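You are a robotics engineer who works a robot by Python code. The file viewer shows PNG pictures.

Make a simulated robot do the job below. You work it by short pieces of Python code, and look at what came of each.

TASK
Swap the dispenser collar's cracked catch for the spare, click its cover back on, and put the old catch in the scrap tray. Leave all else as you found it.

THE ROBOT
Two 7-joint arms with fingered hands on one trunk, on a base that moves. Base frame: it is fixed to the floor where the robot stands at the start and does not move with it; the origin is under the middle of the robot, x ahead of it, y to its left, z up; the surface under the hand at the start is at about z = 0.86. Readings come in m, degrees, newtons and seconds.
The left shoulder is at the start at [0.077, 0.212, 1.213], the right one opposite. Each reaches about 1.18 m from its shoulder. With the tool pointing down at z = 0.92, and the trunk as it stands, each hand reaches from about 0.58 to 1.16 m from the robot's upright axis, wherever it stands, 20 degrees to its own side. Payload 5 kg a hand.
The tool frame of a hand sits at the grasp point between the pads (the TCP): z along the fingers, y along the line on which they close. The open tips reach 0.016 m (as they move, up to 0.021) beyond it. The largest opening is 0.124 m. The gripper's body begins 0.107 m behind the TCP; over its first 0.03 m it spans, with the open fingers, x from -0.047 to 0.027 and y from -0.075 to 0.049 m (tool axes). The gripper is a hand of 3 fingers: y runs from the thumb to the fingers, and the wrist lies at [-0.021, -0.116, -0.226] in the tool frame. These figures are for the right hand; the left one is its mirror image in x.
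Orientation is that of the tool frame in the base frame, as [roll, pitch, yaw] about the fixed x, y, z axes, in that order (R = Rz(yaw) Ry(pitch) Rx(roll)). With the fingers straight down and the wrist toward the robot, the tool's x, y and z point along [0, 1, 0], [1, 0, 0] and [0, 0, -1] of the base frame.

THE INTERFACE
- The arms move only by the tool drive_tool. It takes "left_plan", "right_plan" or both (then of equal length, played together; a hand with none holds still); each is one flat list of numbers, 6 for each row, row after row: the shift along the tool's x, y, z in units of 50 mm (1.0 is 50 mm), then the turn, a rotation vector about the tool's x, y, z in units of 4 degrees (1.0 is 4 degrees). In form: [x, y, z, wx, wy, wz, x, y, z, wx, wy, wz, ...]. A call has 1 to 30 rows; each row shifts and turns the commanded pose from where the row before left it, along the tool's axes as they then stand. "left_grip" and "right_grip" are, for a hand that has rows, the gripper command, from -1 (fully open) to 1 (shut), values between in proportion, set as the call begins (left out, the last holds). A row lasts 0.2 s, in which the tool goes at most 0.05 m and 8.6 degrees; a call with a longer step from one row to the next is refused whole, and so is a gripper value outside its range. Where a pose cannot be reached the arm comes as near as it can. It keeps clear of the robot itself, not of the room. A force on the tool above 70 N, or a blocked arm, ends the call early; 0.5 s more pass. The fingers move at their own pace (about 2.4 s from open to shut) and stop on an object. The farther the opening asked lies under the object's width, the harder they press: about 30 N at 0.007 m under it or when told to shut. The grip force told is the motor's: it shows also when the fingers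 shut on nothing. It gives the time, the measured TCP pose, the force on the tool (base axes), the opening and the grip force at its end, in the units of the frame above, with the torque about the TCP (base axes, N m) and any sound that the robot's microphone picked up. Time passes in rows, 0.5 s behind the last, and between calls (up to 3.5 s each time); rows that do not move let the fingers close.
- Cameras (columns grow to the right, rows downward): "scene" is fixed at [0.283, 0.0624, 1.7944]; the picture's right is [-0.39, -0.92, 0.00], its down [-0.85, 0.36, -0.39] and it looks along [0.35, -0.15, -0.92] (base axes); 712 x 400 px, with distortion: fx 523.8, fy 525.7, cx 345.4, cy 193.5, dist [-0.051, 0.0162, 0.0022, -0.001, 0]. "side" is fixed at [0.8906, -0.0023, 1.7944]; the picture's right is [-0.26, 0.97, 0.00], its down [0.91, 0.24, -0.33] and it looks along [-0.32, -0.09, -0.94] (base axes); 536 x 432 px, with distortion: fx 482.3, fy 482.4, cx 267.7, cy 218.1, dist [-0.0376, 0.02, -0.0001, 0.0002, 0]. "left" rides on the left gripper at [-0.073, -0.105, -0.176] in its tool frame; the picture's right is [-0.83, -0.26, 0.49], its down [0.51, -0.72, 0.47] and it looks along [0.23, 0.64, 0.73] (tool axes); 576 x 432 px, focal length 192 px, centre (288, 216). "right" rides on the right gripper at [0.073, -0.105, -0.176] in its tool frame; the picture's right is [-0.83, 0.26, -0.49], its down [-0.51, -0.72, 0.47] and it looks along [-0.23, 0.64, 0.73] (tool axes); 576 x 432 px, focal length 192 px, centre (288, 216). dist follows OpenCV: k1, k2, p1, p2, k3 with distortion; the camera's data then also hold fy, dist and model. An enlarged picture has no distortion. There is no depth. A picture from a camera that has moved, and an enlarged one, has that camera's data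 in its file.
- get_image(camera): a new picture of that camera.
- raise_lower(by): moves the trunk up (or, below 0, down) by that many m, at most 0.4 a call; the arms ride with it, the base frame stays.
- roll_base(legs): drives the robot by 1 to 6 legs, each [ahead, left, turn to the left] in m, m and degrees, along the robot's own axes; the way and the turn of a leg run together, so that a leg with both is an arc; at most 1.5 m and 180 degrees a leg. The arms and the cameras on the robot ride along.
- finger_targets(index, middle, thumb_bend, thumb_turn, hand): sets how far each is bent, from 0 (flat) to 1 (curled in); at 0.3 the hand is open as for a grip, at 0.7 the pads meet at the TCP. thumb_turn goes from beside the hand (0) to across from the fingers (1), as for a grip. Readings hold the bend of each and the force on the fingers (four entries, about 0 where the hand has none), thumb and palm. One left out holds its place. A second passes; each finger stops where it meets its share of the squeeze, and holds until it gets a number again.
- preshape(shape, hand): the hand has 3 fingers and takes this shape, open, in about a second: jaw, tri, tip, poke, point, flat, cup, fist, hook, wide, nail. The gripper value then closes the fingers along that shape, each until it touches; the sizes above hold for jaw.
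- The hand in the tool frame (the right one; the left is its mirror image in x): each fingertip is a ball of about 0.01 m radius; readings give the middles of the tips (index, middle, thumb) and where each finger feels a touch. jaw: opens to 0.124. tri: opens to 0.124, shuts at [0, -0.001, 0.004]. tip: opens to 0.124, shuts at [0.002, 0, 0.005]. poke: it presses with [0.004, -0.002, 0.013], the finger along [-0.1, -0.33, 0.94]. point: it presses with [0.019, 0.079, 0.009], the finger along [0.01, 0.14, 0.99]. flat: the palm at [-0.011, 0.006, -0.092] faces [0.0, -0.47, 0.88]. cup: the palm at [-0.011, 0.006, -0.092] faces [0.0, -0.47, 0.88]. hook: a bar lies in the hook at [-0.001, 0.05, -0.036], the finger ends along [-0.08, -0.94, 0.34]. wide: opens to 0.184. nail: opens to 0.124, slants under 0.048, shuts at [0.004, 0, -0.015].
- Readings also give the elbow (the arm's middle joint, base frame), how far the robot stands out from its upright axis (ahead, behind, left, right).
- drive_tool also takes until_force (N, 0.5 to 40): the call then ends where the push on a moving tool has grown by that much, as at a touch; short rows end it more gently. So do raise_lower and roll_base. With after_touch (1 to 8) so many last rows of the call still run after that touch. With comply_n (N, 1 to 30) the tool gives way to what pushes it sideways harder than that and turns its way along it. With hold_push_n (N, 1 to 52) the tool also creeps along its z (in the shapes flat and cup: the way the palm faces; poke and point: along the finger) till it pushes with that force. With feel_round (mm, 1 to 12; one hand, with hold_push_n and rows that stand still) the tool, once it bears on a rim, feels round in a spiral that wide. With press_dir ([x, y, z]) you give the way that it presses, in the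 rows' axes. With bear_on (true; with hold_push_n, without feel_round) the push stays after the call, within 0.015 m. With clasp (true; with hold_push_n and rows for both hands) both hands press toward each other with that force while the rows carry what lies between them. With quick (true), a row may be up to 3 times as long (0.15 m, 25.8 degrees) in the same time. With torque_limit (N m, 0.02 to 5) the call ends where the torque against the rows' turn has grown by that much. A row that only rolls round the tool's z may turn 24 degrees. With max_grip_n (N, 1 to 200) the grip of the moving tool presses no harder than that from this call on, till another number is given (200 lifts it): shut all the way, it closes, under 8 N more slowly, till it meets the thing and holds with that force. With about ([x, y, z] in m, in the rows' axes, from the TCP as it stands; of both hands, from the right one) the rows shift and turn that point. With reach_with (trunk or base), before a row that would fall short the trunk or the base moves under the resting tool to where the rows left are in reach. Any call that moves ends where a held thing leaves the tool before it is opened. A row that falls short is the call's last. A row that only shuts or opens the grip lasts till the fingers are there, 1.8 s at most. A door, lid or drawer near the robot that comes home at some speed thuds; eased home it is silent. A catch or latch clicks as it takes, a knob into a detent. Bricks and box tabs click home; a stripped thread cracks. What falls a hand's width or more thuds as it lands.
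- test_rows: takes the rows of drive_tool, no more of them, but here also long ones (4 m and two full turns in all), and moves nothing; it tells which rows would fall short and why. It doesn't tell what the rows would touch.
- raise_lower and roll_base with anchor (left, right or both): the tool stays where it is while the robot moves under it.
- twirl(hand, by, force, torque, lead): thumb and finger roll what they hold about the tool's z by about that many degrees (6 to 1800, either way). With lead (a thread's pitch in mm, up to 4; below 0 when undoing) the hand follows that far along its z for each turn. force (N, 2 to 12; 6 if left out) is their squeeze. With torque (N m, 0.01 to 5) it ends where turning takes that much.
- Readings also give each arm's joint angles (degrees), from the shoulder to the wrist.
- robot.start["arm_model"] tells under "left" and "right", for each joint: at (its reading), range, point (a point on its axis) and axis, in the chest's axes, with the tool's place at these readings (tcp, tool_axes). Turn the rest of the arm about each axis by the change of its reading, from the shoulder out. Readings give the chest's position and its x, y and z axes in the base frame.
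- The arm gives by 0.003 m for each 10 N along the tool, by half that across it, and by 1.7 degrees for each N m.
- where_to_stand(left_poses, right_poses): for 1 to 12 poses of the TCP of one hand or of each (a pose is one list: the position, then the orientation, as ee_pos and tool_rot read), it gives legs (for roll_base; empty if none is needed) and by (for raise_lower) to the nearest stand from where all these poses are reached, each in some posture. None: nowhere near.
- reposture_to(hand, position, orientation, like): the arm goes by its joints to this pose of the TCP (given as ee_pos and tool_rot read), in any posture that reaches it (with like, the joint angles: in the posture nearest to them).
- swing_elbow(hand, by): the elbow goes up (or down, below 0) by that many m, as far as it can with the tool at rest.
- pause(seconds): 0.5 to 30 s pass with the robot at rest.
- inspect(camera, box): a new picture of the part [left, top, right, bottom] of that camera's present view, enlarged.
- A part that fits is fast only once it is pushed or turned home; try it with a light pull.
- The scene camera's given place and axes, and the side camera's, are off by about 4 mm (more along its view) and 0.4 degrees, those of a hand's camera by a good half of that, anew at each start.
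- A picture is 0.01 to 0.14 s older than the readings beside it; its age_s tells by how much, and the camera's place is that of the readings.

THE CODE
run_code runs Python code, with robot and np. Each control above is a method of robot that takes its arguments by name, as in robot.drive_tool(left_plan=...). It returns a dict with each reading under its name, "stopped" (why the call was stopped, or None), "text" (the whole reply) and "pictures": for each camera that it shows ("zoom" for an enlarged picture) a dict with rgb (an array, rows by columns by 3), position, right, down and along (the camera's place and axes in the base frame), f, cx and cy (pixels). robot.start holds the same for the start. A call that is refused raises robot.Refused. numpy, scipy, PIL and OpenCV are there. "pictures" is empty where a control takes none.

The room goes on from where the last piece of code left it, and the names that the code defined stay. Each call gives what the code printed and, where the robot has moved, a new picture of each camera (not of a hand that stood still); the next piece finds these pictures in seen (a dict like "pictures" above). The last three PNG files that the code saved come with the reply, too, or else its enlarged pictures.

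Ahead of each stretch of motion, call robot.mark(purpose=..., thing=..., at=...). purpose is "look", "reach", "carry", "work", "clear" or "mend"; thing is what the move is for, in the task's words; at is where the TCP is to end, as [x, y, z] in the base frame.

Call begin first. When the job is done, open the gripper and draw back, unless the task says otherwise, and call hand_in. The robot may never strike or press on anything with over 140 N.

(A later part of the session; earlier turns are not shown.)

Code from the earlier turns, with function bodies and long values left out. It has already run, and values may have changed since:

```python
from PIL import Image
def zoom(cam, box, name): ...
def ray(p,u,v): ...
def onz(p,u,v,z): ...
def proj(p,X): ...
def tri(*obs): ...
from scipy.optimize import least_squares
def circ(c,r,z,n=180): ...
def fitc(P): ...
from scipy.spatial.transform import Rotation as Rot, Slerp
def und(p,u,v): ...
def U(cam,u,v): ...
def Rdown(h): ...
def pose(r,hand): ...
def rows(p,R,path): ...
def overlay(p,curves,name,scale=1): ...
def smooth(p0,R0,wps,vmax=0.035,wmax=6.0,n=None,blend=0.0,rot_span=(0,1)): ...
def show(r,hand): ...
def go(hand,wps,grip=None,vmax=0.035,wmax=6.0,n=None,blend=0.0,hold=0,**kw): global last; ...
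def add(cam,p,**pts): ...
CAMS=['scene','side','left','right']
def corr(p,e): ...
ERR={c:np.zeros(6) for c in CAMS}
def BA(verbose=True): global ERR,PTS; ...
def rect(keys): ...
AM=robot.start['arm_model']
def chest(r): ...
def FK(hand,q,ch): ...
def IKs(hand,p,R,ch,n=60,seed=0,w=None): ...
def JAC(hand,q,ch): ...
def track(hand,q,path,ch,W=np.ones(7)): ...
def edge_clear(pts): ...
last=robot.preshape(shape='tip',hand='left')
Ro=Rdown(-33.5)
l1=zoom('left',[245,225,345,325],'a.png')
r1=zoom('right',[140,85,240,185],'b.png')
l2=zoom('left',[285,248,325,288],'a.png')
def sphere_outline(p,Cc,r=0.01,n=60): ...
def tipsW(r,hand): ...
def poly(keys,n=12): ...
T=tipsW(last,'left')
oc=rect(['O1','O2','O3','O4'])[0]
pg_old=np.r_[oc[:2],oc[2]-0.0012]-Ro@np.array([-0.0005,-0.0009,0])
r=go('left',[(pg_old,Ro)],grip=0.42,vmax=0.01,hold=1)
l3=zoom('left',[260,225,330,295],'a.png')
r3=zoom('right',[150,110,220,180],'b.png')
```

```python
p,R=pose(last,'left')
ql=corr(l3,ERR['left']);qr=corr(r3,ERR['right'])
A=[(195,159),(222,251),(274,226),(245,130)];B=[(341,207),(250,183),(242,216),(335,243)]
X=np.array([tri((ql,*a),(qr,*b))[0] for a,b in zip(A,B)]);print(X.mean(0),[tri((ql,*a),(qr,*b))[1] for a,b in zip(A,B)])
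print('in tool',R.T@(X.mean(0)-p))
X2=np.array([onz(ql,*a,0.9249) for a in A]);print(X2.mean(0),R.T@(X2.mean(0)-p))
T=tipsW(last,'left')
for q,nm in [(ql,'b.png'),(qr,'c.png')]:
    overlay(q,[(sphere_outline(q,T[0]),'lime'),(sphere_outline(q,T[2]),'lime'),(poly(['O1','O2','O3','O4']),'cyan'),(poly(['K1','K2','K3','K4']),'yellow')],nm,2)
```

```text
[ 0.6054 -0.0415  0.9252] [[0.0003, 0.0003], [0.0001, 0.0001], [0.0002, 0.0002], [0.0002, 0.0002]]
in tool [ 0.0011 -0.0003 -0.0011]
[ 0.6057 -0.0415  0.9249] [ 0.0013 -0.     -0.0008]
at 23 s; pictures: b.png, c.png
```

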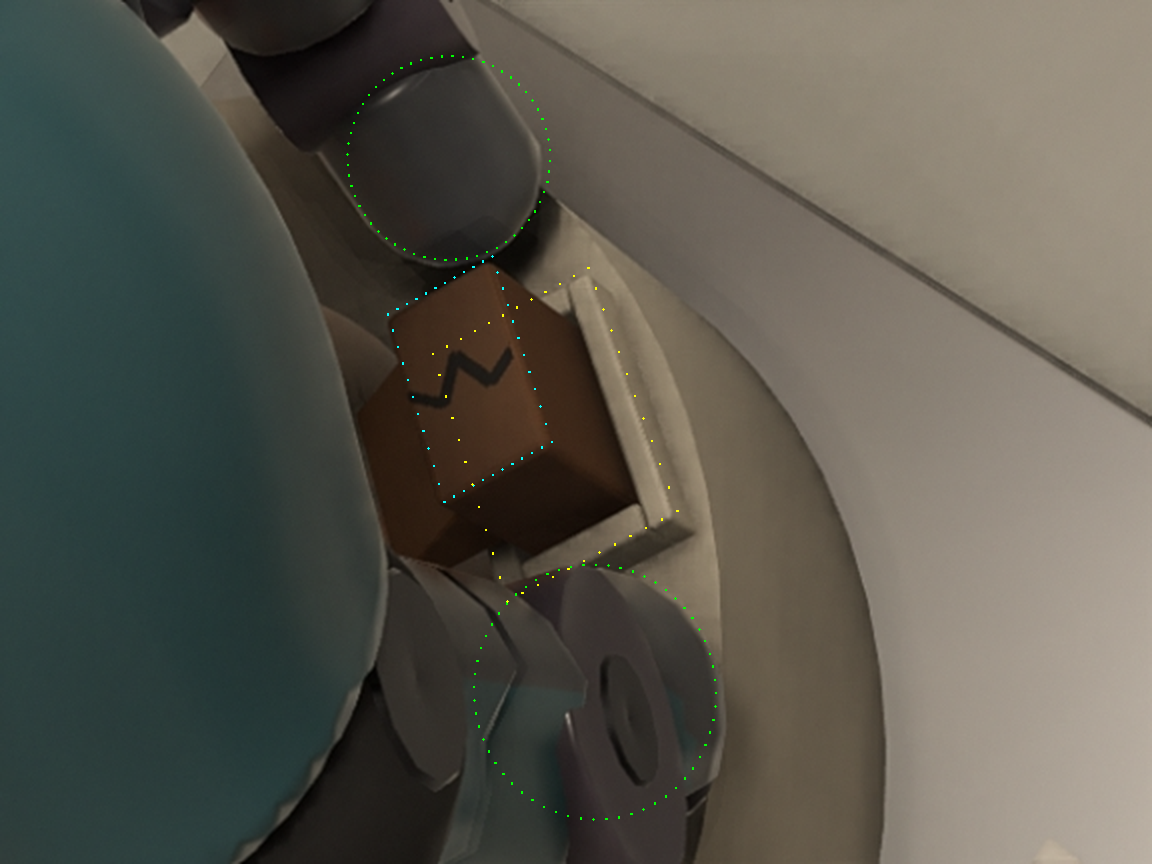

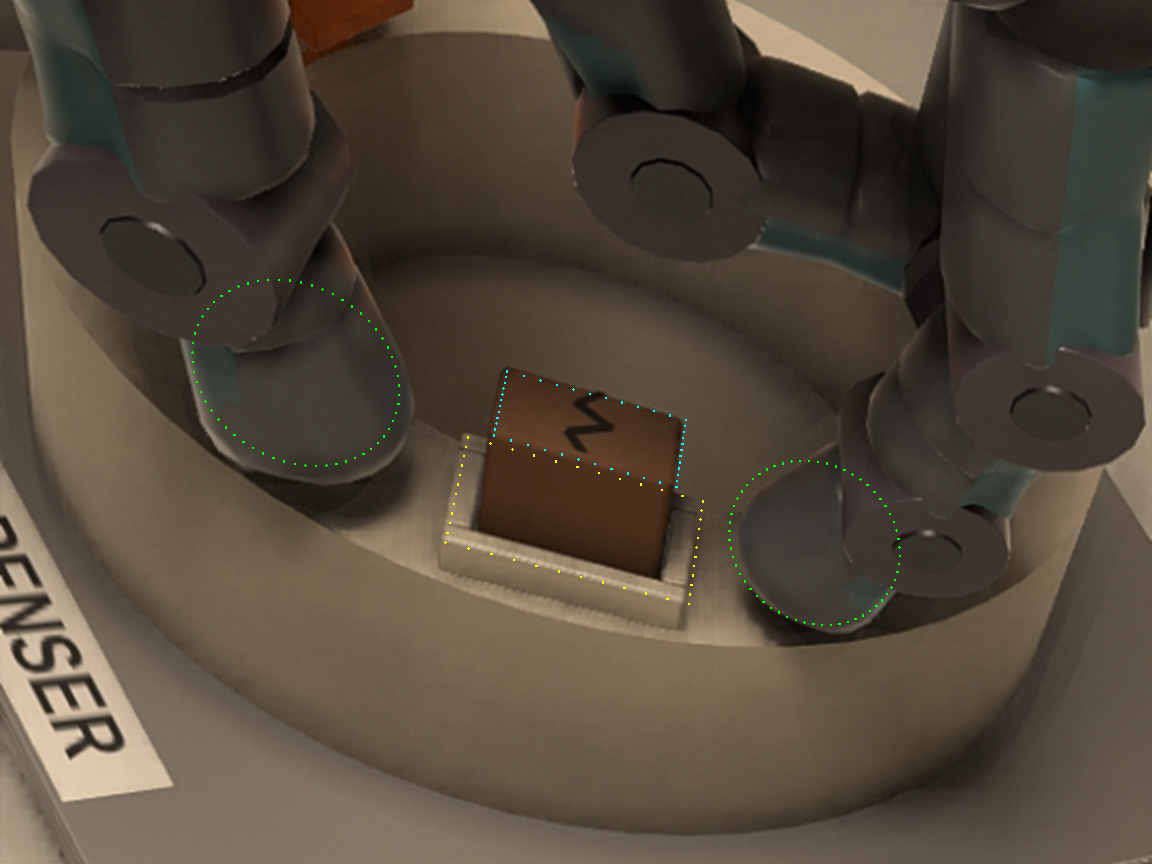

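```python
last=robot.drive_tool(left_plan=[0.03,0.014,0,0,0,0]+[0.0]*6*3,left_grip=1.0,max_grip_n=12)
show(last,'left')
old_grip=last
l4=zoom('left',[260,225,330,295],'a.png')
r4=zoom('right',[150,110,220,180],'b.png')
```

```text
ee_pos [0.6043, -0.0415, 0.9259]
  tool_rot [-179.9, 0.2, 56.3]
  wrist_force [-0.7, 0.4, 0.8]
  ft_torque [0.0, -0.01, 0.0]
  width 0.0162
  grip_force 9.3
  bend [0.62, 0.93, 0.65, 1.0]
  finger forces [1.1, 0.0, 0.0, 0.0, 0.9, 0.0]
  fingertips [[-0.0022, 0.019, 0.0058], [0.0129, -0.0043, -0.0567], [0.0, -0.0189, 0.0041]]
  t 24.0 stopped None {'left_mean force': [0.36, -0.19, 0.01], 'left_touch': [[-0.0022, 0.0114, 0.0062], None, [-0.001, -0.0081, 0.0039]], 'right_mean force': [-0.21, -0.12, -0.4], 'right_touch': [[0.0105, 0.0673, -0.0123], [-0.0139, 0.0667, 0.0052], [0.0016, -0.0745, -0.0182]]}
a.png (432, 576, 3) {'position': array([ 0.4785, -0.0428,  1.1019]), 'right': array([-0.6772, -0.5488, -0.4901]), 'down': array([-0.3229,  0.8202, -0.4722]), 'along': array([ 0.6612, -0.1614, -0.7326]), 'f': 1186.2, 'cx': 244.8, 'cy': -55.5, 'age_s': 0.032}
b.png (432, 576, 3) {'position': array([ 0.473 , -0.2495,  1.1606]), 'right': array([ 0.641 , -0.5871,  0.4945]), 'down': array([-0.3688, -0.8005, -0.4725]), 'along': array([ 0.6733,  0.1205, -0.7295]), 'f': 1186.2, 'cx': 923.7, 'cy': 654.2, 'age_s': 0.042}
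at 24 s; pictures: scene, left, side, a.png, b.png
```

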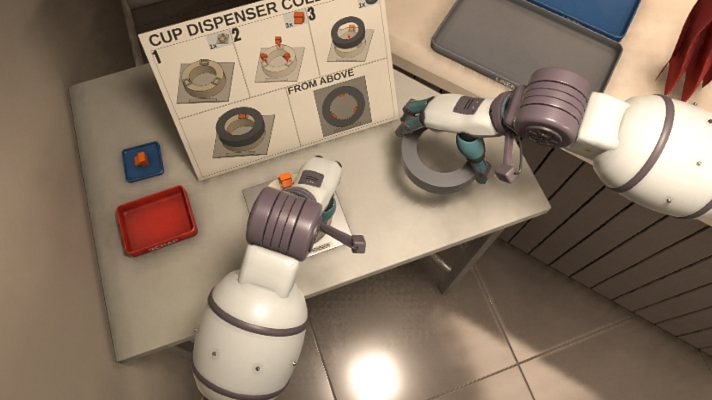

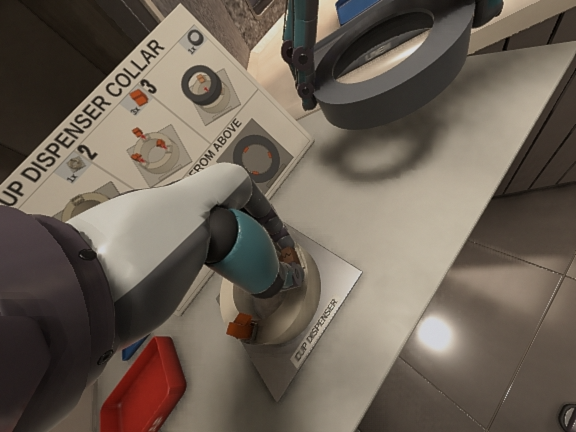

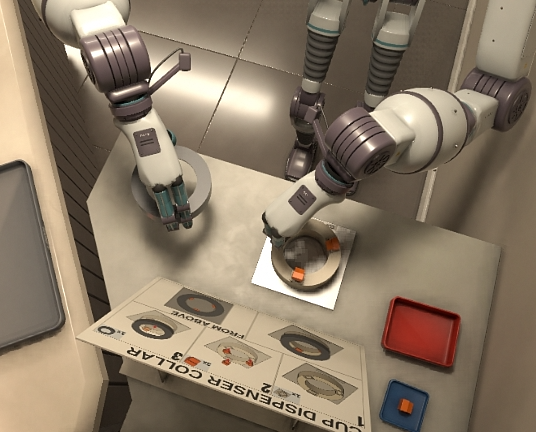

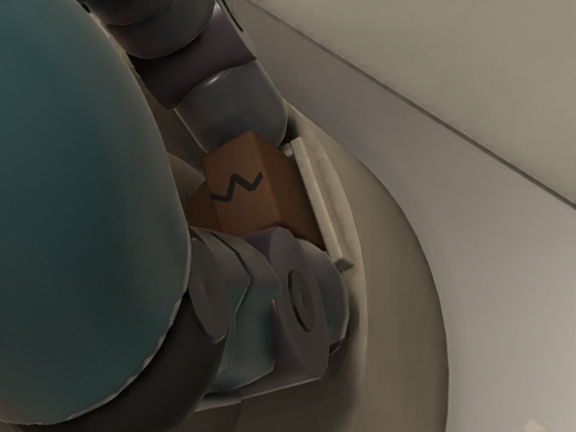

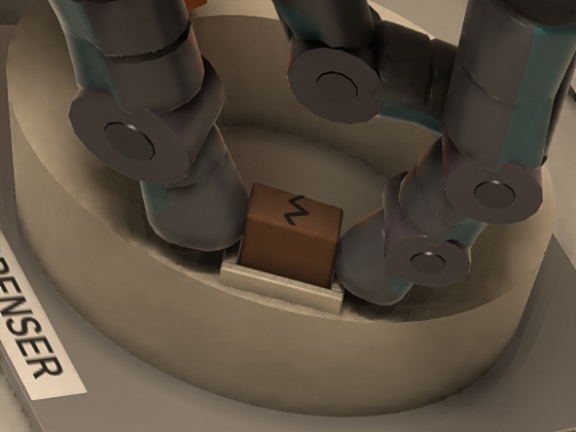

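```python
robot.mark(purpose='carry',thing='cracked catch',at=[0.725,0.24,0.885])
pl=[0.0]*6
for d in [1,2,2,3,5,8,10,8,4]: pl+=[0,0,-d/50,0,0,0]
last=robot.drive_tool(left_plan=pl)
show(last,'left');print(last['left_elbow'],last['left_joint angles'])
l5=zoom('left',[260,225,330,295],'a.png')
r5=zoom('right',[150,90,240,180],'b.png')
ch=chest(last)
sol=IKs('left',np.array([0.725,0.24,0.935]),Rdown(-10),ch,n=6,w=lambda q,pts:[(pts[3][1]-0.25)*300])
for q,e in sol: print(np.round(q),e)
```

```text
ee_pos [0.6053, -0.0397, 0.9673]
  tool_rot [180.0, 0.2, 56.3]
  wrist_force [0.1, -0.2, 0.9]
  ft_torque [-0.01, -0.01, 0.0]
  width 0.0161
  grip_force 12.1
  bend [0.65, 1.0, 0.64, 1.0]
  finger forces [10.4, 0.0, 0.1, 0.0, 10.5, 0.0]
  fingertips [[-0.002, 0.015, 0.0051], [0.0134, -0.0032, -0.0707], [0.0001, -0.0183, 0.0032]]
  t 26.4 stopped None {'left_touch': [[-0.0021, 0.0087, 0.0054], None, [-0.0002, -0.0111, 0.0027]], 'right_touch': [[0.0107, 0.0669, -0.0124], [-0.0135, 0.0653, 0.006], [0.0017, -0.0747, -0.0181]]}
[0.25, 0.2986, 0.9539] [36.3, 12.8, -33.3, 114.4, 23.0, -90.2, 10.1]
a.png (432, 576, 3) {'position': array([ 0.4782, -0.0438,  1.1431]), 'right': array([-0.6794, -0.5482, -0.4878]), 'down': array([-0.3219,  0.82  , -0.4732]), 'along': array([ 0.6595, -0.1644, -0.7335]), 'f': 1186.2, 'cx': 244.8, 'cy': -55.5, 'age_s': 0.026}
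b.png (432, 576, 3) {'position': array([ 0.4731, -0.2496,  1.1606]), 'right': array([ 0.641 , -0.5871,  0.4945]), 'down': array([-0.3688, -0.8005, -0.4725]), 'along': array([ 0.6733,  0.1205, -0.7295]), 'f': 922.6, 'cx': 734.4, 'cy': 604.8, 'age_s': 0.036}
at 26 s; pictures: scene, left, side, a.png, b.png
```

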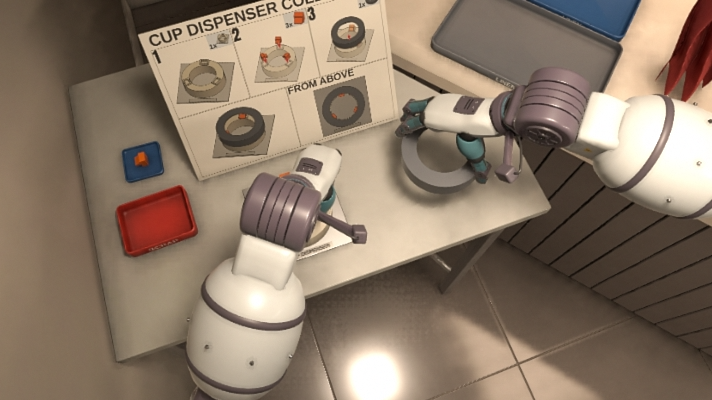

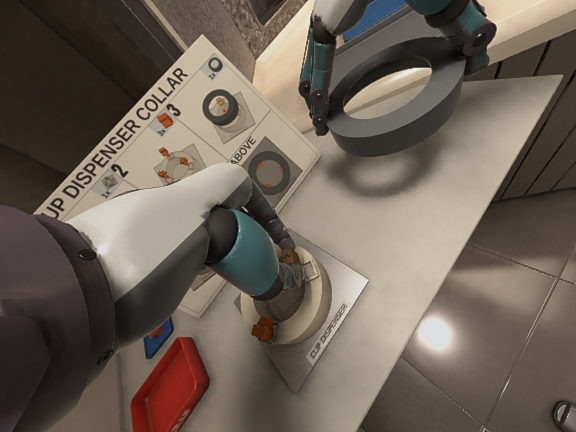

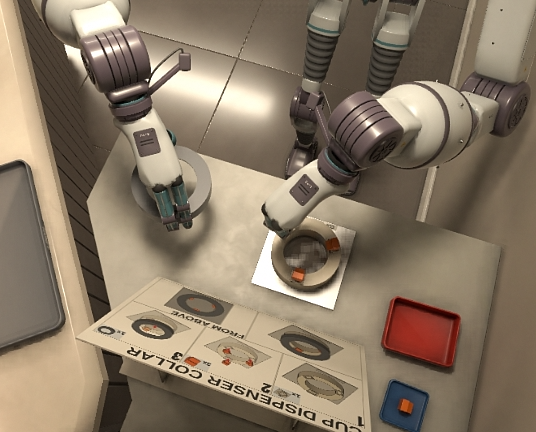

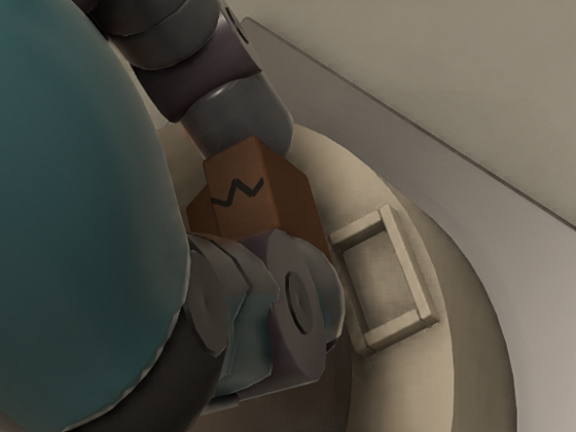

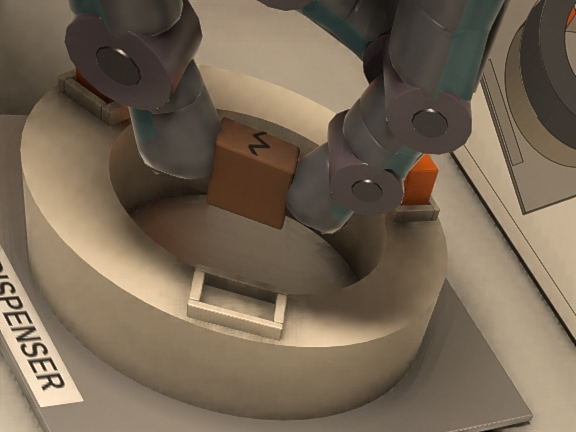

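```python
def IK1(hand,p,R,ch,q0,ey):
    rg=np.array(AM[hand]['range'])
    def f(q):
        a,B,pts=FK(hand,q,ch); return np.r_[(a-p)*1000,np.degrees(Rot.from_matrix(B.T@R).as_rotvec())*3,(pts[3][1]-ey)*300]
    s=least_squares(f,np.clip(q0,rg[:,0]+.1,rg[:,1]-.1),bounds=(rg[:,0],rg[:,1]));return s.x,np.linalg.norm(s.fun)
q0=np.array(last['left_joint angles'])
rt=corr(robot.inspect(camera='side',box=[372,285,472,375])['pictures']['zoom'],ERR['side'])
rs=corr(robot.inspect(camera='scene',box=[105,175,210,265])['pictures']['zoom'],ERR['scene'])
Image.fromarray(rt['rgb']).save('a.png');Image.fromarray(rs['rgb']).save('b.png')
for ey in [0.22,0.25,0.28]:
    q1,e=IK1('left',np.array([0.725,0.24,0.945]),Rdown(-10),ch,[31,10,-2,100,16,-82,-5],ey)
    F=[FK('left',q0+(q1-q0)*t,ch) for t in np.linspace(0,1,9)]
    print(ey,np.round(q1),round(e,2),F[-1][2][3]); print('  tcp',[np.round(f[0],3).tolist() for f in F]); print('  elbow y',[round(f[2][3][1],3) for f in F], 'tilt',[round(np.degrees(np.arccos(-f[1][2,2])),1) for f in F])
# pure pseudo-inverse for comparison
p,R=pose(last,'left')
o=track('left',q0,smooth(p,R,[((0.725,0.24,0.945),Rdown(-10))]),ch);print(np.round(o[-1][0]),o[-1][1][3])
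```

```text
0.22 [ 34.   0.   8. 102.   8. -90. -16.] 0.0 [0.2405 0.22   0.9412]
  tcp [[0.604, -0.041, 0.966], [0.636, -0.012, 0.978], [0.663, 0.02, 0.985], [0.685, 0.054, 0.989], [0.703, 0.091, 0.989], [0.716, 0.129, 0.985], [0.724, 0.166, 0.976], [0.727, 0.204, 0.963], [0.725, 0.24, 0.945]]
code29:14: RuntimeWarning: invalid value encountered in arccos
  print(ey,np.round(q1),round(e,2),F[-1][2][3]); print('  tcp',[np.round(f[0],3).tolist() for f in F]); print('  elbow y',[round(f[2][3][1],3) for f in F], 'tilt',[round(np.degrees(np.arccos(-f[1][2,2])),1) for f in F])
  elbow y [np.float64(0.298), np.float64(0.288), np.float64(0.278), np.float64(0.268), np.float64(0.259), np.float64(0.249), np.float64(0.239), np.float64(0.23), np.float64(0.22)] tilt [np.float64(nan), np.float64(1.4), np.float64(2.6), np.float64(3.2), np.float64(3.5), np.float64(3.2), np.float64(2.6), np.float64(1.5), np.float64(nan)]
0.25 [ 34.   4.   5. 102.  11. -90. -12.] 0.0 [0.2369 0.25   0.941 ]
  tcp [[0.604, -0.041, 0.966], [0.633, -0.012, 0.974], [0.658, 0.02, 0.979], [0.68, 0.054, 0.981], [0.697, 0.09, 0.98], [0.71, 0.127, 0.977], [0.72, 0.165, 0.969], [0.724, 0.203, 0.959], [0.725, 0.24, 0.945]]
  elbow y [np.float64(0.298), np.float64(0.292), np.float64(0.286), np.float64(0.28), np.float64(0.274), np.float64(0.268), np.float64(0.262), np.float64(0.256), np.float64(0.25)] tilt [np.float64(nan), np.float64(1.0), np.float64(1.8), np.float64(2.3), np.float64(2.5), np.float64(2.3), np.float64(1.9), np.float64(1.1), np.float64(nan)]
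0.28 [ 33.   8.   1. 102.  14. -89.  -8.] 0.0 [0.2342 0.28   0.9434]
  tcp [[0.604, -0.041, 0.966], [0.631, -0.011, 0.971], [0.654, 0.021, 0.973], [0.675, 0.055, 0.974], [0.692, 0.09, 0.973], [0.706, 0.127, 0.969], [0.716, 0.164, 0.963], [0.722, 0.202, 0.955], [0.725, 0.24, 0.945]]
  elbow y [np.float64(0.298), np.float64(0.296), np.float64(0.293), np.float64(0.291), np.float64(0.289), np.float64(0.286), np.float64(0.284), np.float64(0.282), np.float64(0.28)] tilt [np.float64(nan), np.float64(0.6), np.float64(1.2), np.float64(1.5), np.float64(1.6), np.float64(1.5), np.float64(1.2), np.float64(0.7), np.float64(nan)]
[ 36.  25. -15. 102.  27. -82.  10.] [0.2328 0.4085 0.9853]
at 26 s; pictures: a.png, b.png
```

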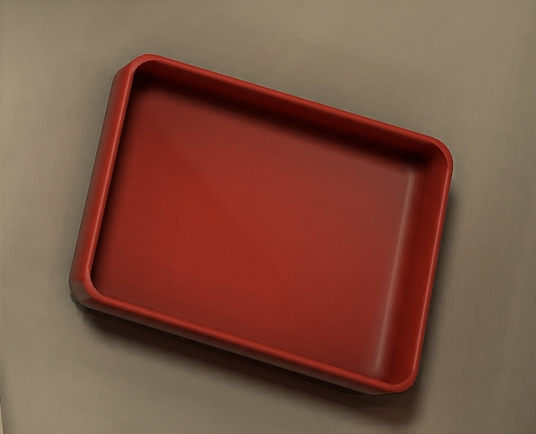

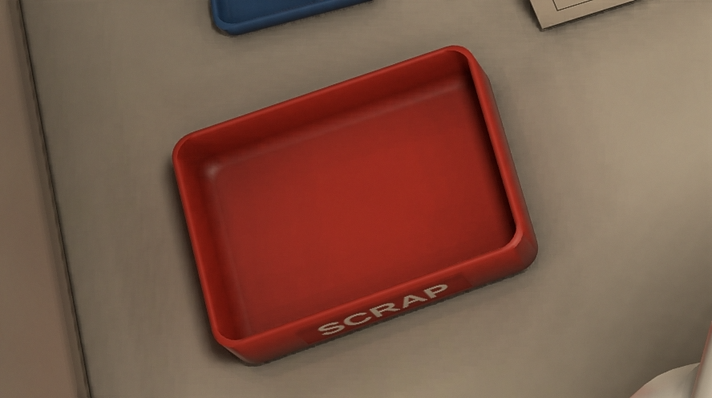

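```python
cor=np.array([tri((rt,*a),(rs,*b))[0] for a,b in [((138,58),(526,243)),((449,147),(222,344)),((410,388),(174,146)),((82,295),(464,46))]])
print(cor,cor.mean(0))
tc=cor.mean(0)
Rs_=Rdown(-6.5)
above=np.array([tc[0],0.242,0.945])
q1,e=IK1('left',above,Rs_,ch,[34,4,5,102,11,-90,-12],0.25);print(q1,e)
robot.mark(purpose='carry',thing='cracked catch',at=[float(tc[0]),0.242,0.885])
last=robot.reposture_to(hand='left',position=above.tolist(),orientation=[180.0,0.0,83.5],like=[float(x) for x in q1])
show(last,'left');print(last['left_elbow'],last['left_joint angles'],last['stands out'])
```

```text
[[0.675  0.1881 0.884 ]
 [0.6795 0.3117 0.8898]
 [0.773  0.3096 0.8881]
 [0.771  0.1846 0.8845]] [0.7246 0.2485 0.8866]
[ 33.3646   4.3326   4.0828 102.8759   9.0871 -89.4499  -8.2477] 3.444381067644219e-13
  ee_pos [0.6828, 0.097, 0.9547]
  tool_rot [-179.6, 0.8, 70.9]
  wrist_force [0.0, -0.2, -0.2]
  ft_torque [0.02, -0.04, 0.01]
  width 0.0161
  grip_force 12.3
  bend [0.65, 1.0, 0.64, 1.0]
  finger forces [10.4, 0.0, 0.1, 0.0, 10.4, 0.1]
  fingertips [[-0.0033, 0.0152, 0.0047], [0.0134, -0.0032, -0.0707], [0.0001, -0.0183, 0.0032]]
  t 27.7 stopped stopped (left hand): the arm was blocked (forearm on something outside); the commanded pose is now the measured one {'left_touch': [[-0.0023, 0.0087, 0.0048], None, [-0.0007, -0.0113, 0.0031]], 'right_touch': [[0.0101, 0.0671, -0.0116], [-0.0139, 0.0656, 0.006], [0.0025, -0.0745, -0.0181]]}
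[0.2425, 0.3407, 0.96] [35.4, 16.8, -21.0, 108.1, 22.6, -87.6, 9.5] [0.744, 0.26, 0.418, 0.719]
at 28 s; hardest press of base, trunk or arm so far: 32 N; pictures: scene, left, side
```

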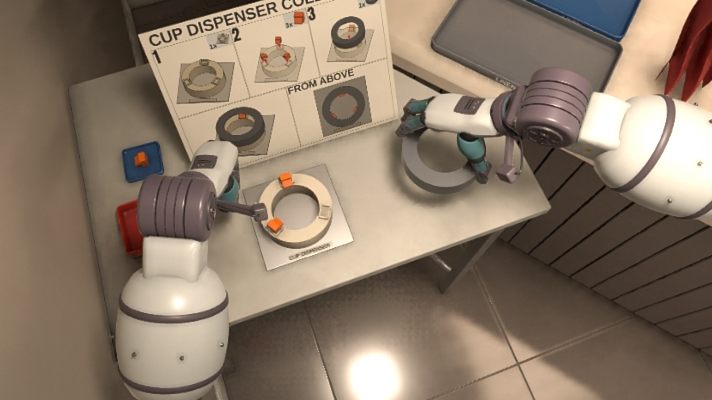

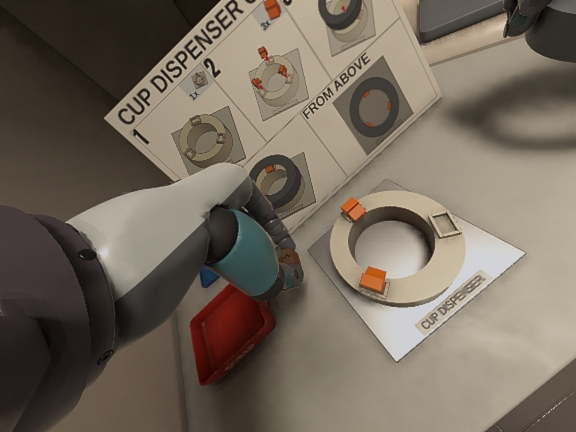

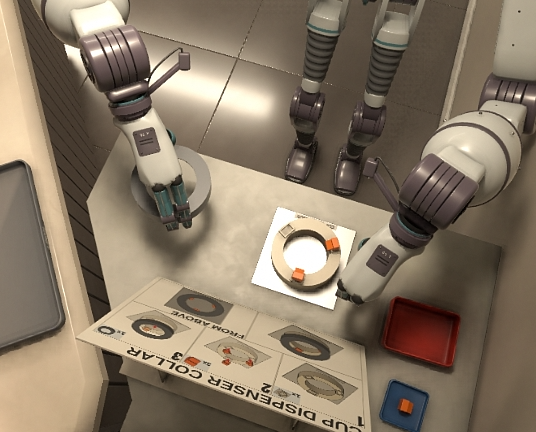

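```python
robot.mark(purpose='mend',thing='cracked catch',at=[0.683,0.097,0.955])
last=robot.swing_elbow(hand='left',by=-0.03)
show(last,'left');print(last['left_elbow'],last['left_joint angles'],last['stands out'])
print([l for l in last['text'].split('\n') if not l.startswith(('left_','right_'))])
ch=chest(last);q0=np.array(last['left_joint angles']);p,R=pose(last,'left')
o=track('left',q0,smooth(p,R,[((0.725,0.235,0.945),Rdown(-6.5)),((0.725,0.235,0.89),Rdown(-6.5))]),ch);print(np.round(o[-1][0]),o[-1][1][3])
```

```text
ee_pos [0.6841, 0.0993, 0.9536]
  tool_rot [-179.7, 0.9, 70.9]
  wrist_force [0.0, -0.5, -0.3]
  ft_torque [0.05, -0.01, 0.03]
  width 0.0161
  grip_force 11.8
  bend [0.65, 1.0, 0.64, 1.0]
  finger forces [10.3, 0.1, 0.0, 0.0, 10.4, 0.1]
  fingertips [[-0.0033, 0.0152, 0.0047], [0.0134, -0.0032, -0.0707], [0.0001, -0.0183, 0.0032]]
  t 28.9 stopped None {'left_touch': [[-0.002, 0.0091, 0.0055], None, [0.0002, -0.0105, 0.0031]], 'right_touch': [[0.01, 0.0668, -0.0112], [-0.0139, 0.0655, 0.0061], [0.0018, -0.0737, -0.0183]]}
[0.2244, 0.2346, 0.9346] [31.7, 3.3, -9.1, 108.1, 12.9, -92.1, -4.8] [0.745, 0.26, 0.298, 0.718]
['t: 28.9', 'the left forearm leant on something, up to 12 N', 'trunk travel left (down, up): [-0.548, 0.015]', 'robot x, y, heading: [0.0007, 0.0014, -0.2]', 'stands out: [0.745, 0.26, 0.298, 0.718]', 'chest position: [-0.0021, -0.0005, 1.369]', 'chest axes: [[0.9832, 0.0001, -0.1823], [0.0, 1.0, 0.0004], [0.1823, -0.0004, 0.9832]]', 'hardest press of base, trunk or arm so far: 32 N', 'stops so far: 1']
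[ 30.   8.  -0. 100.  12. -82.  -4.] [0.2097 0.2787 0.931 ]
at 29 s; hardest press of base, trunk or arm so far: 32 N; pictures: scene, side
```

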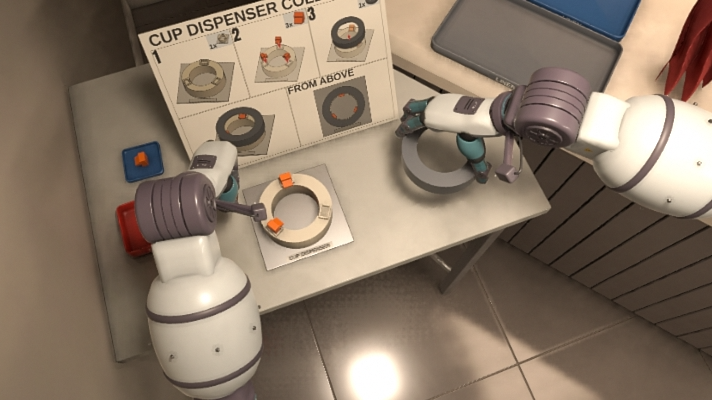

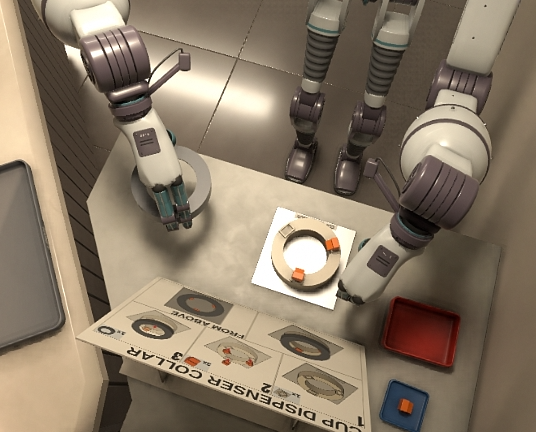

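```python
robot.mark(purpose='carry',thing='cracked catch',at=[0.724,0.225,0.884])
p,R=pose(last,'left');wps=[((0.716,0.195,0.948),Rdown(-8)),((0.724,0.225,0.925),Rs_)]
o=track('left',last['left_joint angles'],smooth(p,R,wps,vmax=0.02,blend=0.02),ch);print('pred',np.round(o[-1][0]),o[-1][1][3])
r=go('left',wps,vmax=0.02,blend=0.02)
print(last['left_elbow'],last['left_joint angles'],last['stands out'])
```

```text
pred [ 32.   8.  -1. 102.  11. -86.  -3.] [0.2235 0.2758 0.937 ]
  ee_pos [0.7241, 0.2256, 0.9247]
  tool_rot [-179.9, -0.1, 83.2]
  wrist_force [0.3, -0.6, 0.0]
  ft_torque [0.0, 0.03, 0.01]
  width 0.0159
  grip_force 12.3
  bend [0.65, 1.0, 0.64, 1.0]
  finger forces [10.2, 0.1, 0.0, 0.0, 10.3, 0.0]
  fingertips [[-0.0033, 0.0152, 0.0047], [0.0134, -0.0032, -0.0707], [0.0001, -0.0183, 0.0032]]
  t 31.2 stopped None {'left_touch': [[-0.0021, 0.0091, 0.0047], None, [0.0007, -0.0112, 0.0031]], 'right_touch': [[0.0101, 0.0669, -0.0112], [-0.0138, 0.0659, 0.006], [0.0014, -0.0742, -0.0174]]}
[0.2215, 0.3316, 0.9509] [32.5, 15.2, -7.8, 102.4, 16.4, -84.5, 4.8] [0.78, 0.26, 0.407, 0.718]
at 31 s; hardest press of base, trunk or arm so far: 32 N; pictures: scene, left, side
```

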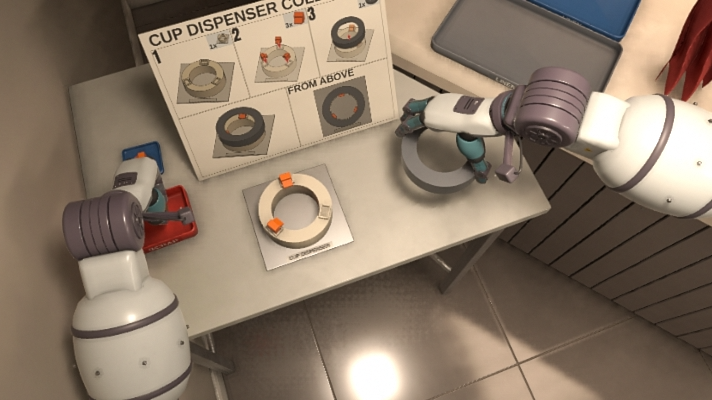

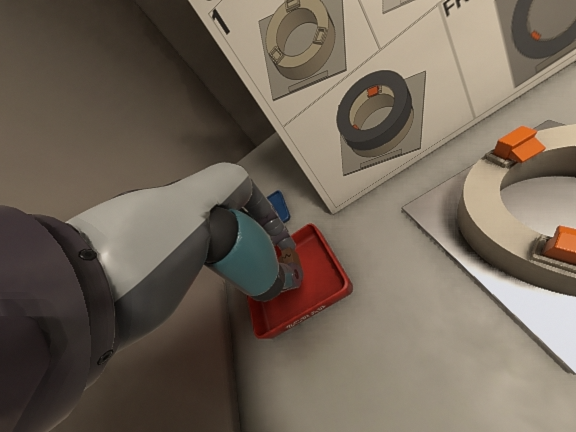

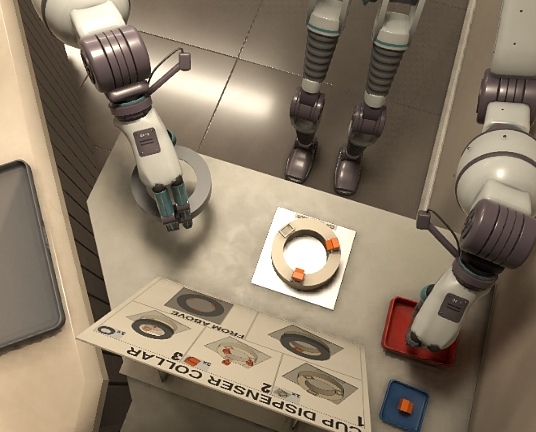

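```python
ch=chest(last)
for s in [0.10,0.14,0.18]:
    print('shift',s)
    res={}
    for hand in ['left','right']:
        q=last[hand+'_joint angles'];p,R,_=FK(hand,q,ch)
        o=track(hand,q,[(p+[0,s*t,0],R) for t in np.linspace(0.1,1,10)],ch);res[hand]=(o[-1][0],p,R)
        print('  ',hand,np.round(o[-1][0]),o[-1][1][3]-[0,s,0])
    ch2=(ch[0]-[0,s,0],ch[1])
    q,p,R=res['left']
    for L in [[((0.724,0.225,0.884),Rs_)],[((0.724,0.225,0.93),Rs_),((0.861,0.24,0.93),Rs_),((0.861,0.24,0.884),Rs_)],[((0.861,0.24,0.93),Rs_),((0.72,0.2,0.97),Rdown(-15)),((0.606,-0.042,0.96),Ro),((0.606,-0.042,0.925),Ro)]]:
        o=track('left',q,smooth(p,R,L,blend=0.02),ch2);q=o[-1][0];p,R=L[-1];p=np.array(p)
        print('    L',np.round(q),o[-1][1][3],'max y',round(max(x[1][3][1] for x in o),3))
    q,p,R=res['right']
    o=track('right',q,smooth(p,R,[((0.636,0.007,0.98),Rdown(30)),((0.636,0.007,0.91),Rdown(30))],blend=0.02),ch2)
    print('    R',np.round(o[-1][0]),o[-1][1][3],np.round(np.min([x[0] for x in o],0)),np.round(np.max([x[0] for x in o],0)))
print('counter edge',[onz(*U('scene',*q),0.9) for q in [(400,55),(560,150),(700,225)]],'foot',[onz(*U('scene',*q),0.0) for q in [(500,238),(700,345)]])
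```

```text
shift 0.1
   left [ 32.  21.  -1. 100.  24. -82.  -1.] [0.2117 0.2839 0.9616]
   right [  48.   51.  -46.  121. -132.   69. -155.] [ 0.2304 -0.6685  1.125 ]
    L [ 29.  20.  -2.  97.  23. -78.  -2.] [0.1974 0.278  0.9526] max y 0.281
    L [ 47.  18.  -5.  71.  23. -70.  -8.] [0.3153 0.2557 1.0175] max y 0.282
    L [ 27.  13. -19. 116.  24. -88.  -4.] [0.1795 0.2076 0.9238] max y 0.287
    R [  53.   20.  -60.  104. -153.   75. -145.] [ 0.3409 -0.4498  1.0386] [  48.   20.  -60.  104. -153.   70. -155.] [  57.   50.  -46.  121. -133.   81. -145.]
shift 0.14
   left [ 31.  23.   1.  98.  27. -82.  -4.] [0.2079 0.2629 0.9683]
   right [  49.   47.  -48.  121. -136.   73. -153.] [ 0.2528 -0.6816  1.1081]
    L [ 29.  23.   1.  95.  26. -77.  -5.] [0.1946 0.2561 0.9591] max y 0.26
    L [ 47.  20.  -4.  69.  26. -69. -11.] [0.3153 0.2332 1.0252] max y 0.261
    L [ 25.  16. -16. 116.  28. -88.  -7.] [0.1704 0.1914 0.9264] max y 0.267
    R [  54.   16.  -62.  101. -155.   76. -144.] [ 0.3525 -0.4555  1.0375] [  49.   16.  -62.  101. -155.   73. -152.] [  58.   46.  -48.  121. -136.   82. -143.]
shift 0.18
   left [ 31.  26.   3.  96.  30. -81.  -7.] [0.2048 0.2409 0.9761]
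   right [  50.   42.  -50.  121. -139.   75. -150.] [ 0.2746 -0.6922  1.0933]
    L [ 30.  25.   3.  93.  29. -76.  -8.] [0.1927 0.2334 0.9666] max y 0.237
    L [ 48.  22.  -2.  66.  28. -68. -14.] [0.3164 0.2098 1.0346] max y 0.239
    L [ 24.  18. -12. 116.  31. -88.  -9.] [0.1611 0.1741 0.93  ] max y 0.246
    R [  55.   12.  -63.   98. -156.   76. -142.] [ 0.3623 -0.4605  1.0385] [  51.   12.  -63.   98. -156.   76. -150.] [  58.   41.  -50.  120. -139.   83. -142.]
counter edge [array([ 0.8691, -0.3136,  0.9   ]), array([ 0.5463, -0.5032,  0.9   ]), array([ 0.3113, -0.6626,  0.9   ])] foot [array([ 0.5934, -0.6773,  0.    ]), array([-0.0093, -1.1204, -0.    ])]
at 31 s; hardest press of base, trunk or arm so far: 32 N; pictures: none, as the robot has not moved
```

```python
robot.mark(purpose='mend',thing='cracked catch',at=[0.724,0.225,0.925])
last=robot.roll_base(legs=[[0.0,-0.12,0.0]],anchor='both')
show(last,'left');show(last,'right');print(last['left_elbow'],last['left_joint angles'],last['right_joint angles'])
print([l for l in last['text'].split('\n') if not l.startswith(('left_','right_'))])
```

```text
ee_pos [0.7245, 0.2254, 0.9256]
  tool_rot [180.0, -0.2, 83.2]
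  wrist_force [-1.5, 0.3, -0.2]
  ft_torque [-0.02, 0.01, 0.0]
  width 0.0159
  grip_force 11.9
  bend [0.65, 1.0, 0.64, 1.0]
  finger forces [10.3, 0.0, 0.0, 0.0, 10.3, 0.1]
  fingertips [[-0.0033, 0.0152, 0.0047], [0.0134, -0.0032, -0.0707], [0.0001, -0.0183, 0.0032]]
  t 34.6 stopped None {'left_touch': [[-0.0019, 0.0085, 0.0055], None, [-0.0004, -0.0106, 0.0029]], 'right_touch': [[0.0098, 0.0671, -0.0117], [-0.0143, 0.0662, 0.0068], [0.0023, -0.0738, -0.0178]]}
  ee_pos [0.601, -0.2576, 0.9864]
  tool_rot [179.8, 0.1, 120.4]
  wrist_force [0.5, -0.8, 0.2]
  ft_torque [0.01, 0.0, 0.0]
  width 0.1339
  grip_force 29.8
  bend [0.29, 0.3, 0.09, 0.97]
  finger forces [29.3, 15.9, 0.1, 0.0, 44.0, 0.1]
  fingertips [[0.0088, 0.0759, 0.0016], [-0.0147, 0.0723, 0.0061], [0.0009, -0.0832, -0.0026]]
  t 34.6 stopped None {'left_touch': [[-0.0019, 0.0085, 0.0055], None, [-0.0004, -0.0106, 0.0029]], 'right_touch': [[0.0098, 0.0671, -0.0117], [-0.0143, 0.0662, 0.0068], [0.0023, -0.0738, -0.0178]]}
[0.2092, 0.2774, 0.9644] [31.5, 22.6, -0.5, 98.9, 25.7, -81.9, -2.1] [48.7, 49.2, -47.5, 121.1, -134.0, 70.7, -153.5]
['t: 34.6', 'trunk travel left (down, up): [-0.548, 0.016]', 'robot x, y, heading: [-0.0014, -0.1198, -0.0]', 'stands out: [0.78, 0.26, 0.472, 0.65]', 'chest position: [-0.0015, -0.1195, 1.3693]', 'chest axes: [[0.9832, 0.0015, -0.1827], [-0.0014, 1.0, 0.0002], [0.1827, 0.0, 0.9832]]', 'hardest press of base, trunk or arm so far: 32 N', 'stops so far: 1']
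at 35 s; hardest press of base, trunk or arm so far: 32 N; pictures: scene, side
```

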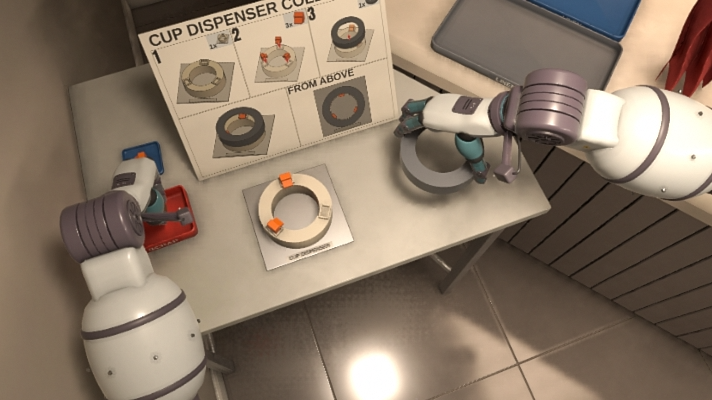

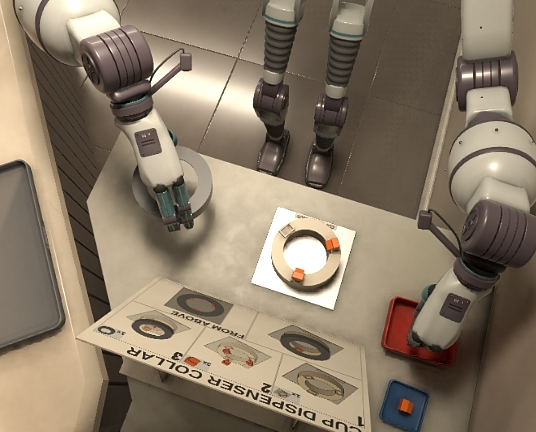

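```python
robot.mark(purpose='carry',thing='cracked catch',at=[0.724,0.228,0.884])
r=go('left',[((0.724,0.228,0.8845),Rs_)],vmax=0.008,until_force=3)
print(last['left_elbow'],last['left_joint angles'],last['stands out'])
z=zoom('left',[250,215,350,315],'a.png')
```

```text
ee_pos [0.7235, 0.2299, 0.8842]
  tool_rot [180.0, -0.2, 83.2]
  wrist_force [-0.4, -0.2, -0.4]
  ft_torque [-0.02, -0.01, -0.02]
  width 0.0159
  grip_force 11.7
  bend [0.65, 1.0, 0.64, 1.0]
  finger forces [10.3, 0.0, 0.1, 0.1, 10.3, 0.0]
  fingertips [[-0.0033, 0.0152, 0.0047], [0.0134, -0.0032, -0.0707], [0.0001, -0.0183, 0.0032]]
  t 36.9 stopped None {'left_touch': [[-0.0022, 0.0084, 0.0052], None, [0.0004, -0.011, 0.0032]], 'right_touch': [[0.01, 0.0678, -0.012], [-0.0139, 0.066, 0.0049], [0.0022, -0.073, -0.0181]]}
[0.1944, 0.2749, 0.9564] [29.4, 22.1, -0.7, 96.2, 25.3, -77.3, -3.3] [0.78, 0.26, 0.472, 0.65]
a.png (432, 576, 3) {'position': array([0.6096, 0.168 , 1.0589]), 'right': array([-0.3563, -0.7923, -0.4954]), 'down': array([-0.6569,  0.5894, -0.4702]), 'along': array([ 0.6645,  0.1578, -0.7304]), 'f': 830.4, 'cx': 236.2, 'cy': 4.3, 'age_s': 0.037}
at 37 s; hardest press of base, trunk or arm so far: 32 N; pictures: scene, left, side, a.png
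```

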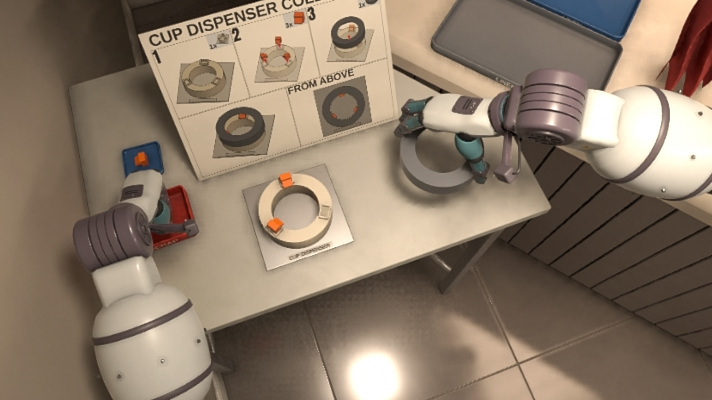

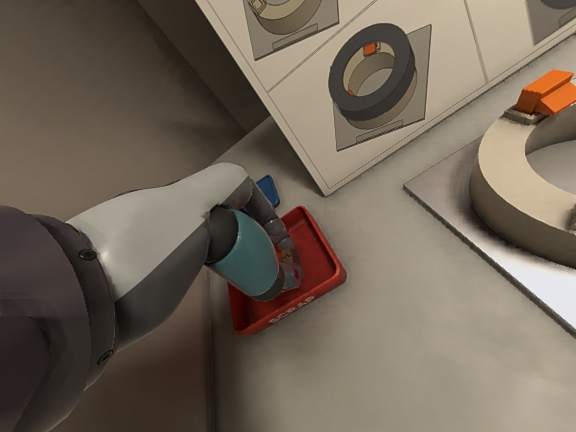

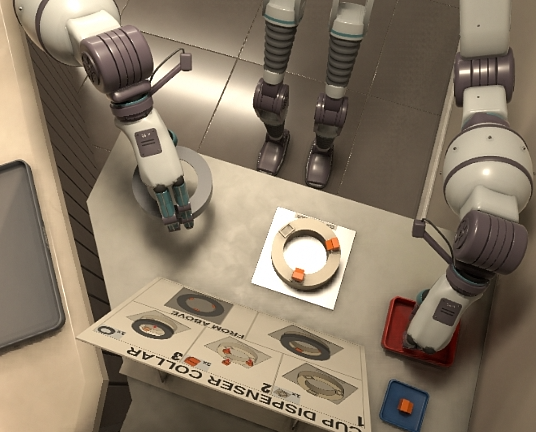

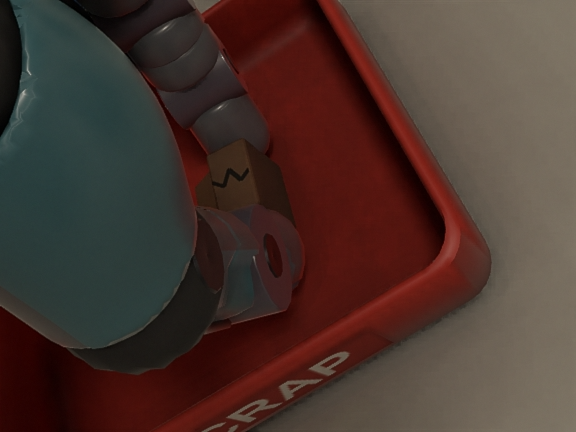

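```python
robot.mark(purpose='clear',thing='cracked catch',at=[0.724,0.229,0.925])
last=robot.drive_tool(left_plan=[0.0]*6*2,left_grip=0.5)
show(last,'left')
sc=rect(['S1','S4','S3','S2'])[0]
p,R=pose(last,'left')
robot.mark(purpose='reach',thing='spare catch',at=[float(sc[0]),float(sc[1]),0.883])
r=go('left',[(p+[0,0,0.045],Rs_),((sc[0]-0.01,sc[1],0.929),Rs_),((sc[0],sc[1],0.916),Rs_)],grip=0.45,vmax=0.02,blend=0.012,hold=1)
print(last['left_elbow'],last['left_joint angles'],last['stands out'])
l6=zoom('left',[270,235,330,295],'a.png')
```

```text
ee_pos [0.7235, 0.2298, 0.8845]
  tool_rot [180.0, -0.2, 83.2]
  wrist_force [-0.4, -0.1, -0.1]
  ft_torque [-0.03, 0.0, 0.0]
  width 0.0313
  grip_force 0.0
  bend [0.59, 0.94, 0.59, 1.0]
  finger forces [0.1, 0.0, 0.0, 0.0, 0.1, 0.1]
  fingertips [[-0.0001, 0.0255, 0.0048], [0.0133, -0.0043, -0.0589], [-0.0004, -0.0265, 0.0031]]
  t 38.5 stopped None {'left_mean force': [0.06, -0.03, 0.13], 'right_mean force': [-0.07, -0.25, -0.6], 'right_touch': [[0.0101, 0.0672, -0.012], [-0.0141, 0.0658, 0.0054], [0.0021, -0.0739, -0.0182]]}
  ee_pos [0.8616, 0.2421, 0.9164]
  tool_rot [-179.9, 0.3, 83.8]
  wrist_force [-0.3, -0.1, 0.5]
  ft_torque [0.02, -0.02, 0.03]
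  width 0.0337
  grip_force 0.1
  bend [0.58, 0.93, 0.59, 1.0]
  finger forces [0.0, 0.1, 0.0, 0.0, 0.1, 0.1]
  fingertips [[-0.001, 0.0272, 0.0047], [0.0133, -0.0039, -0.0561], [0.0002, -0.028, 0.0027]]
  t 41.5 stopped None {'right_touch': [[0.0105, 0.0672, -0.0122], [-0.0146, 0.0659, 0.0061], [0.0021, -0.0742, -0.0175]]}
[0.3202, 0.2523, 1.0296] [48.3, 19.8, -5.3, 71.9, 25.1, -72.5, -7.5] [0.919, 0.26, 0.469, 0.65]
a.png (432, 576, 3) {'position': array([0.7491, 0.1795, 1.0918]), 'right': array([-0.3514, -0.7994, -0.4874]), 'down': array([-0.6632,  0.58  , -0.4731]), 'along': array([ 0.6608,  0.1571, -0.7339]), 'f': 1383.9, 'cx': 201.6, 'cy': -136.8, 'age_s': 0.044}
at 41 s; hardest press of base, trunk or arm so far: 32 N; pictures: scene, left, side, a.png
```

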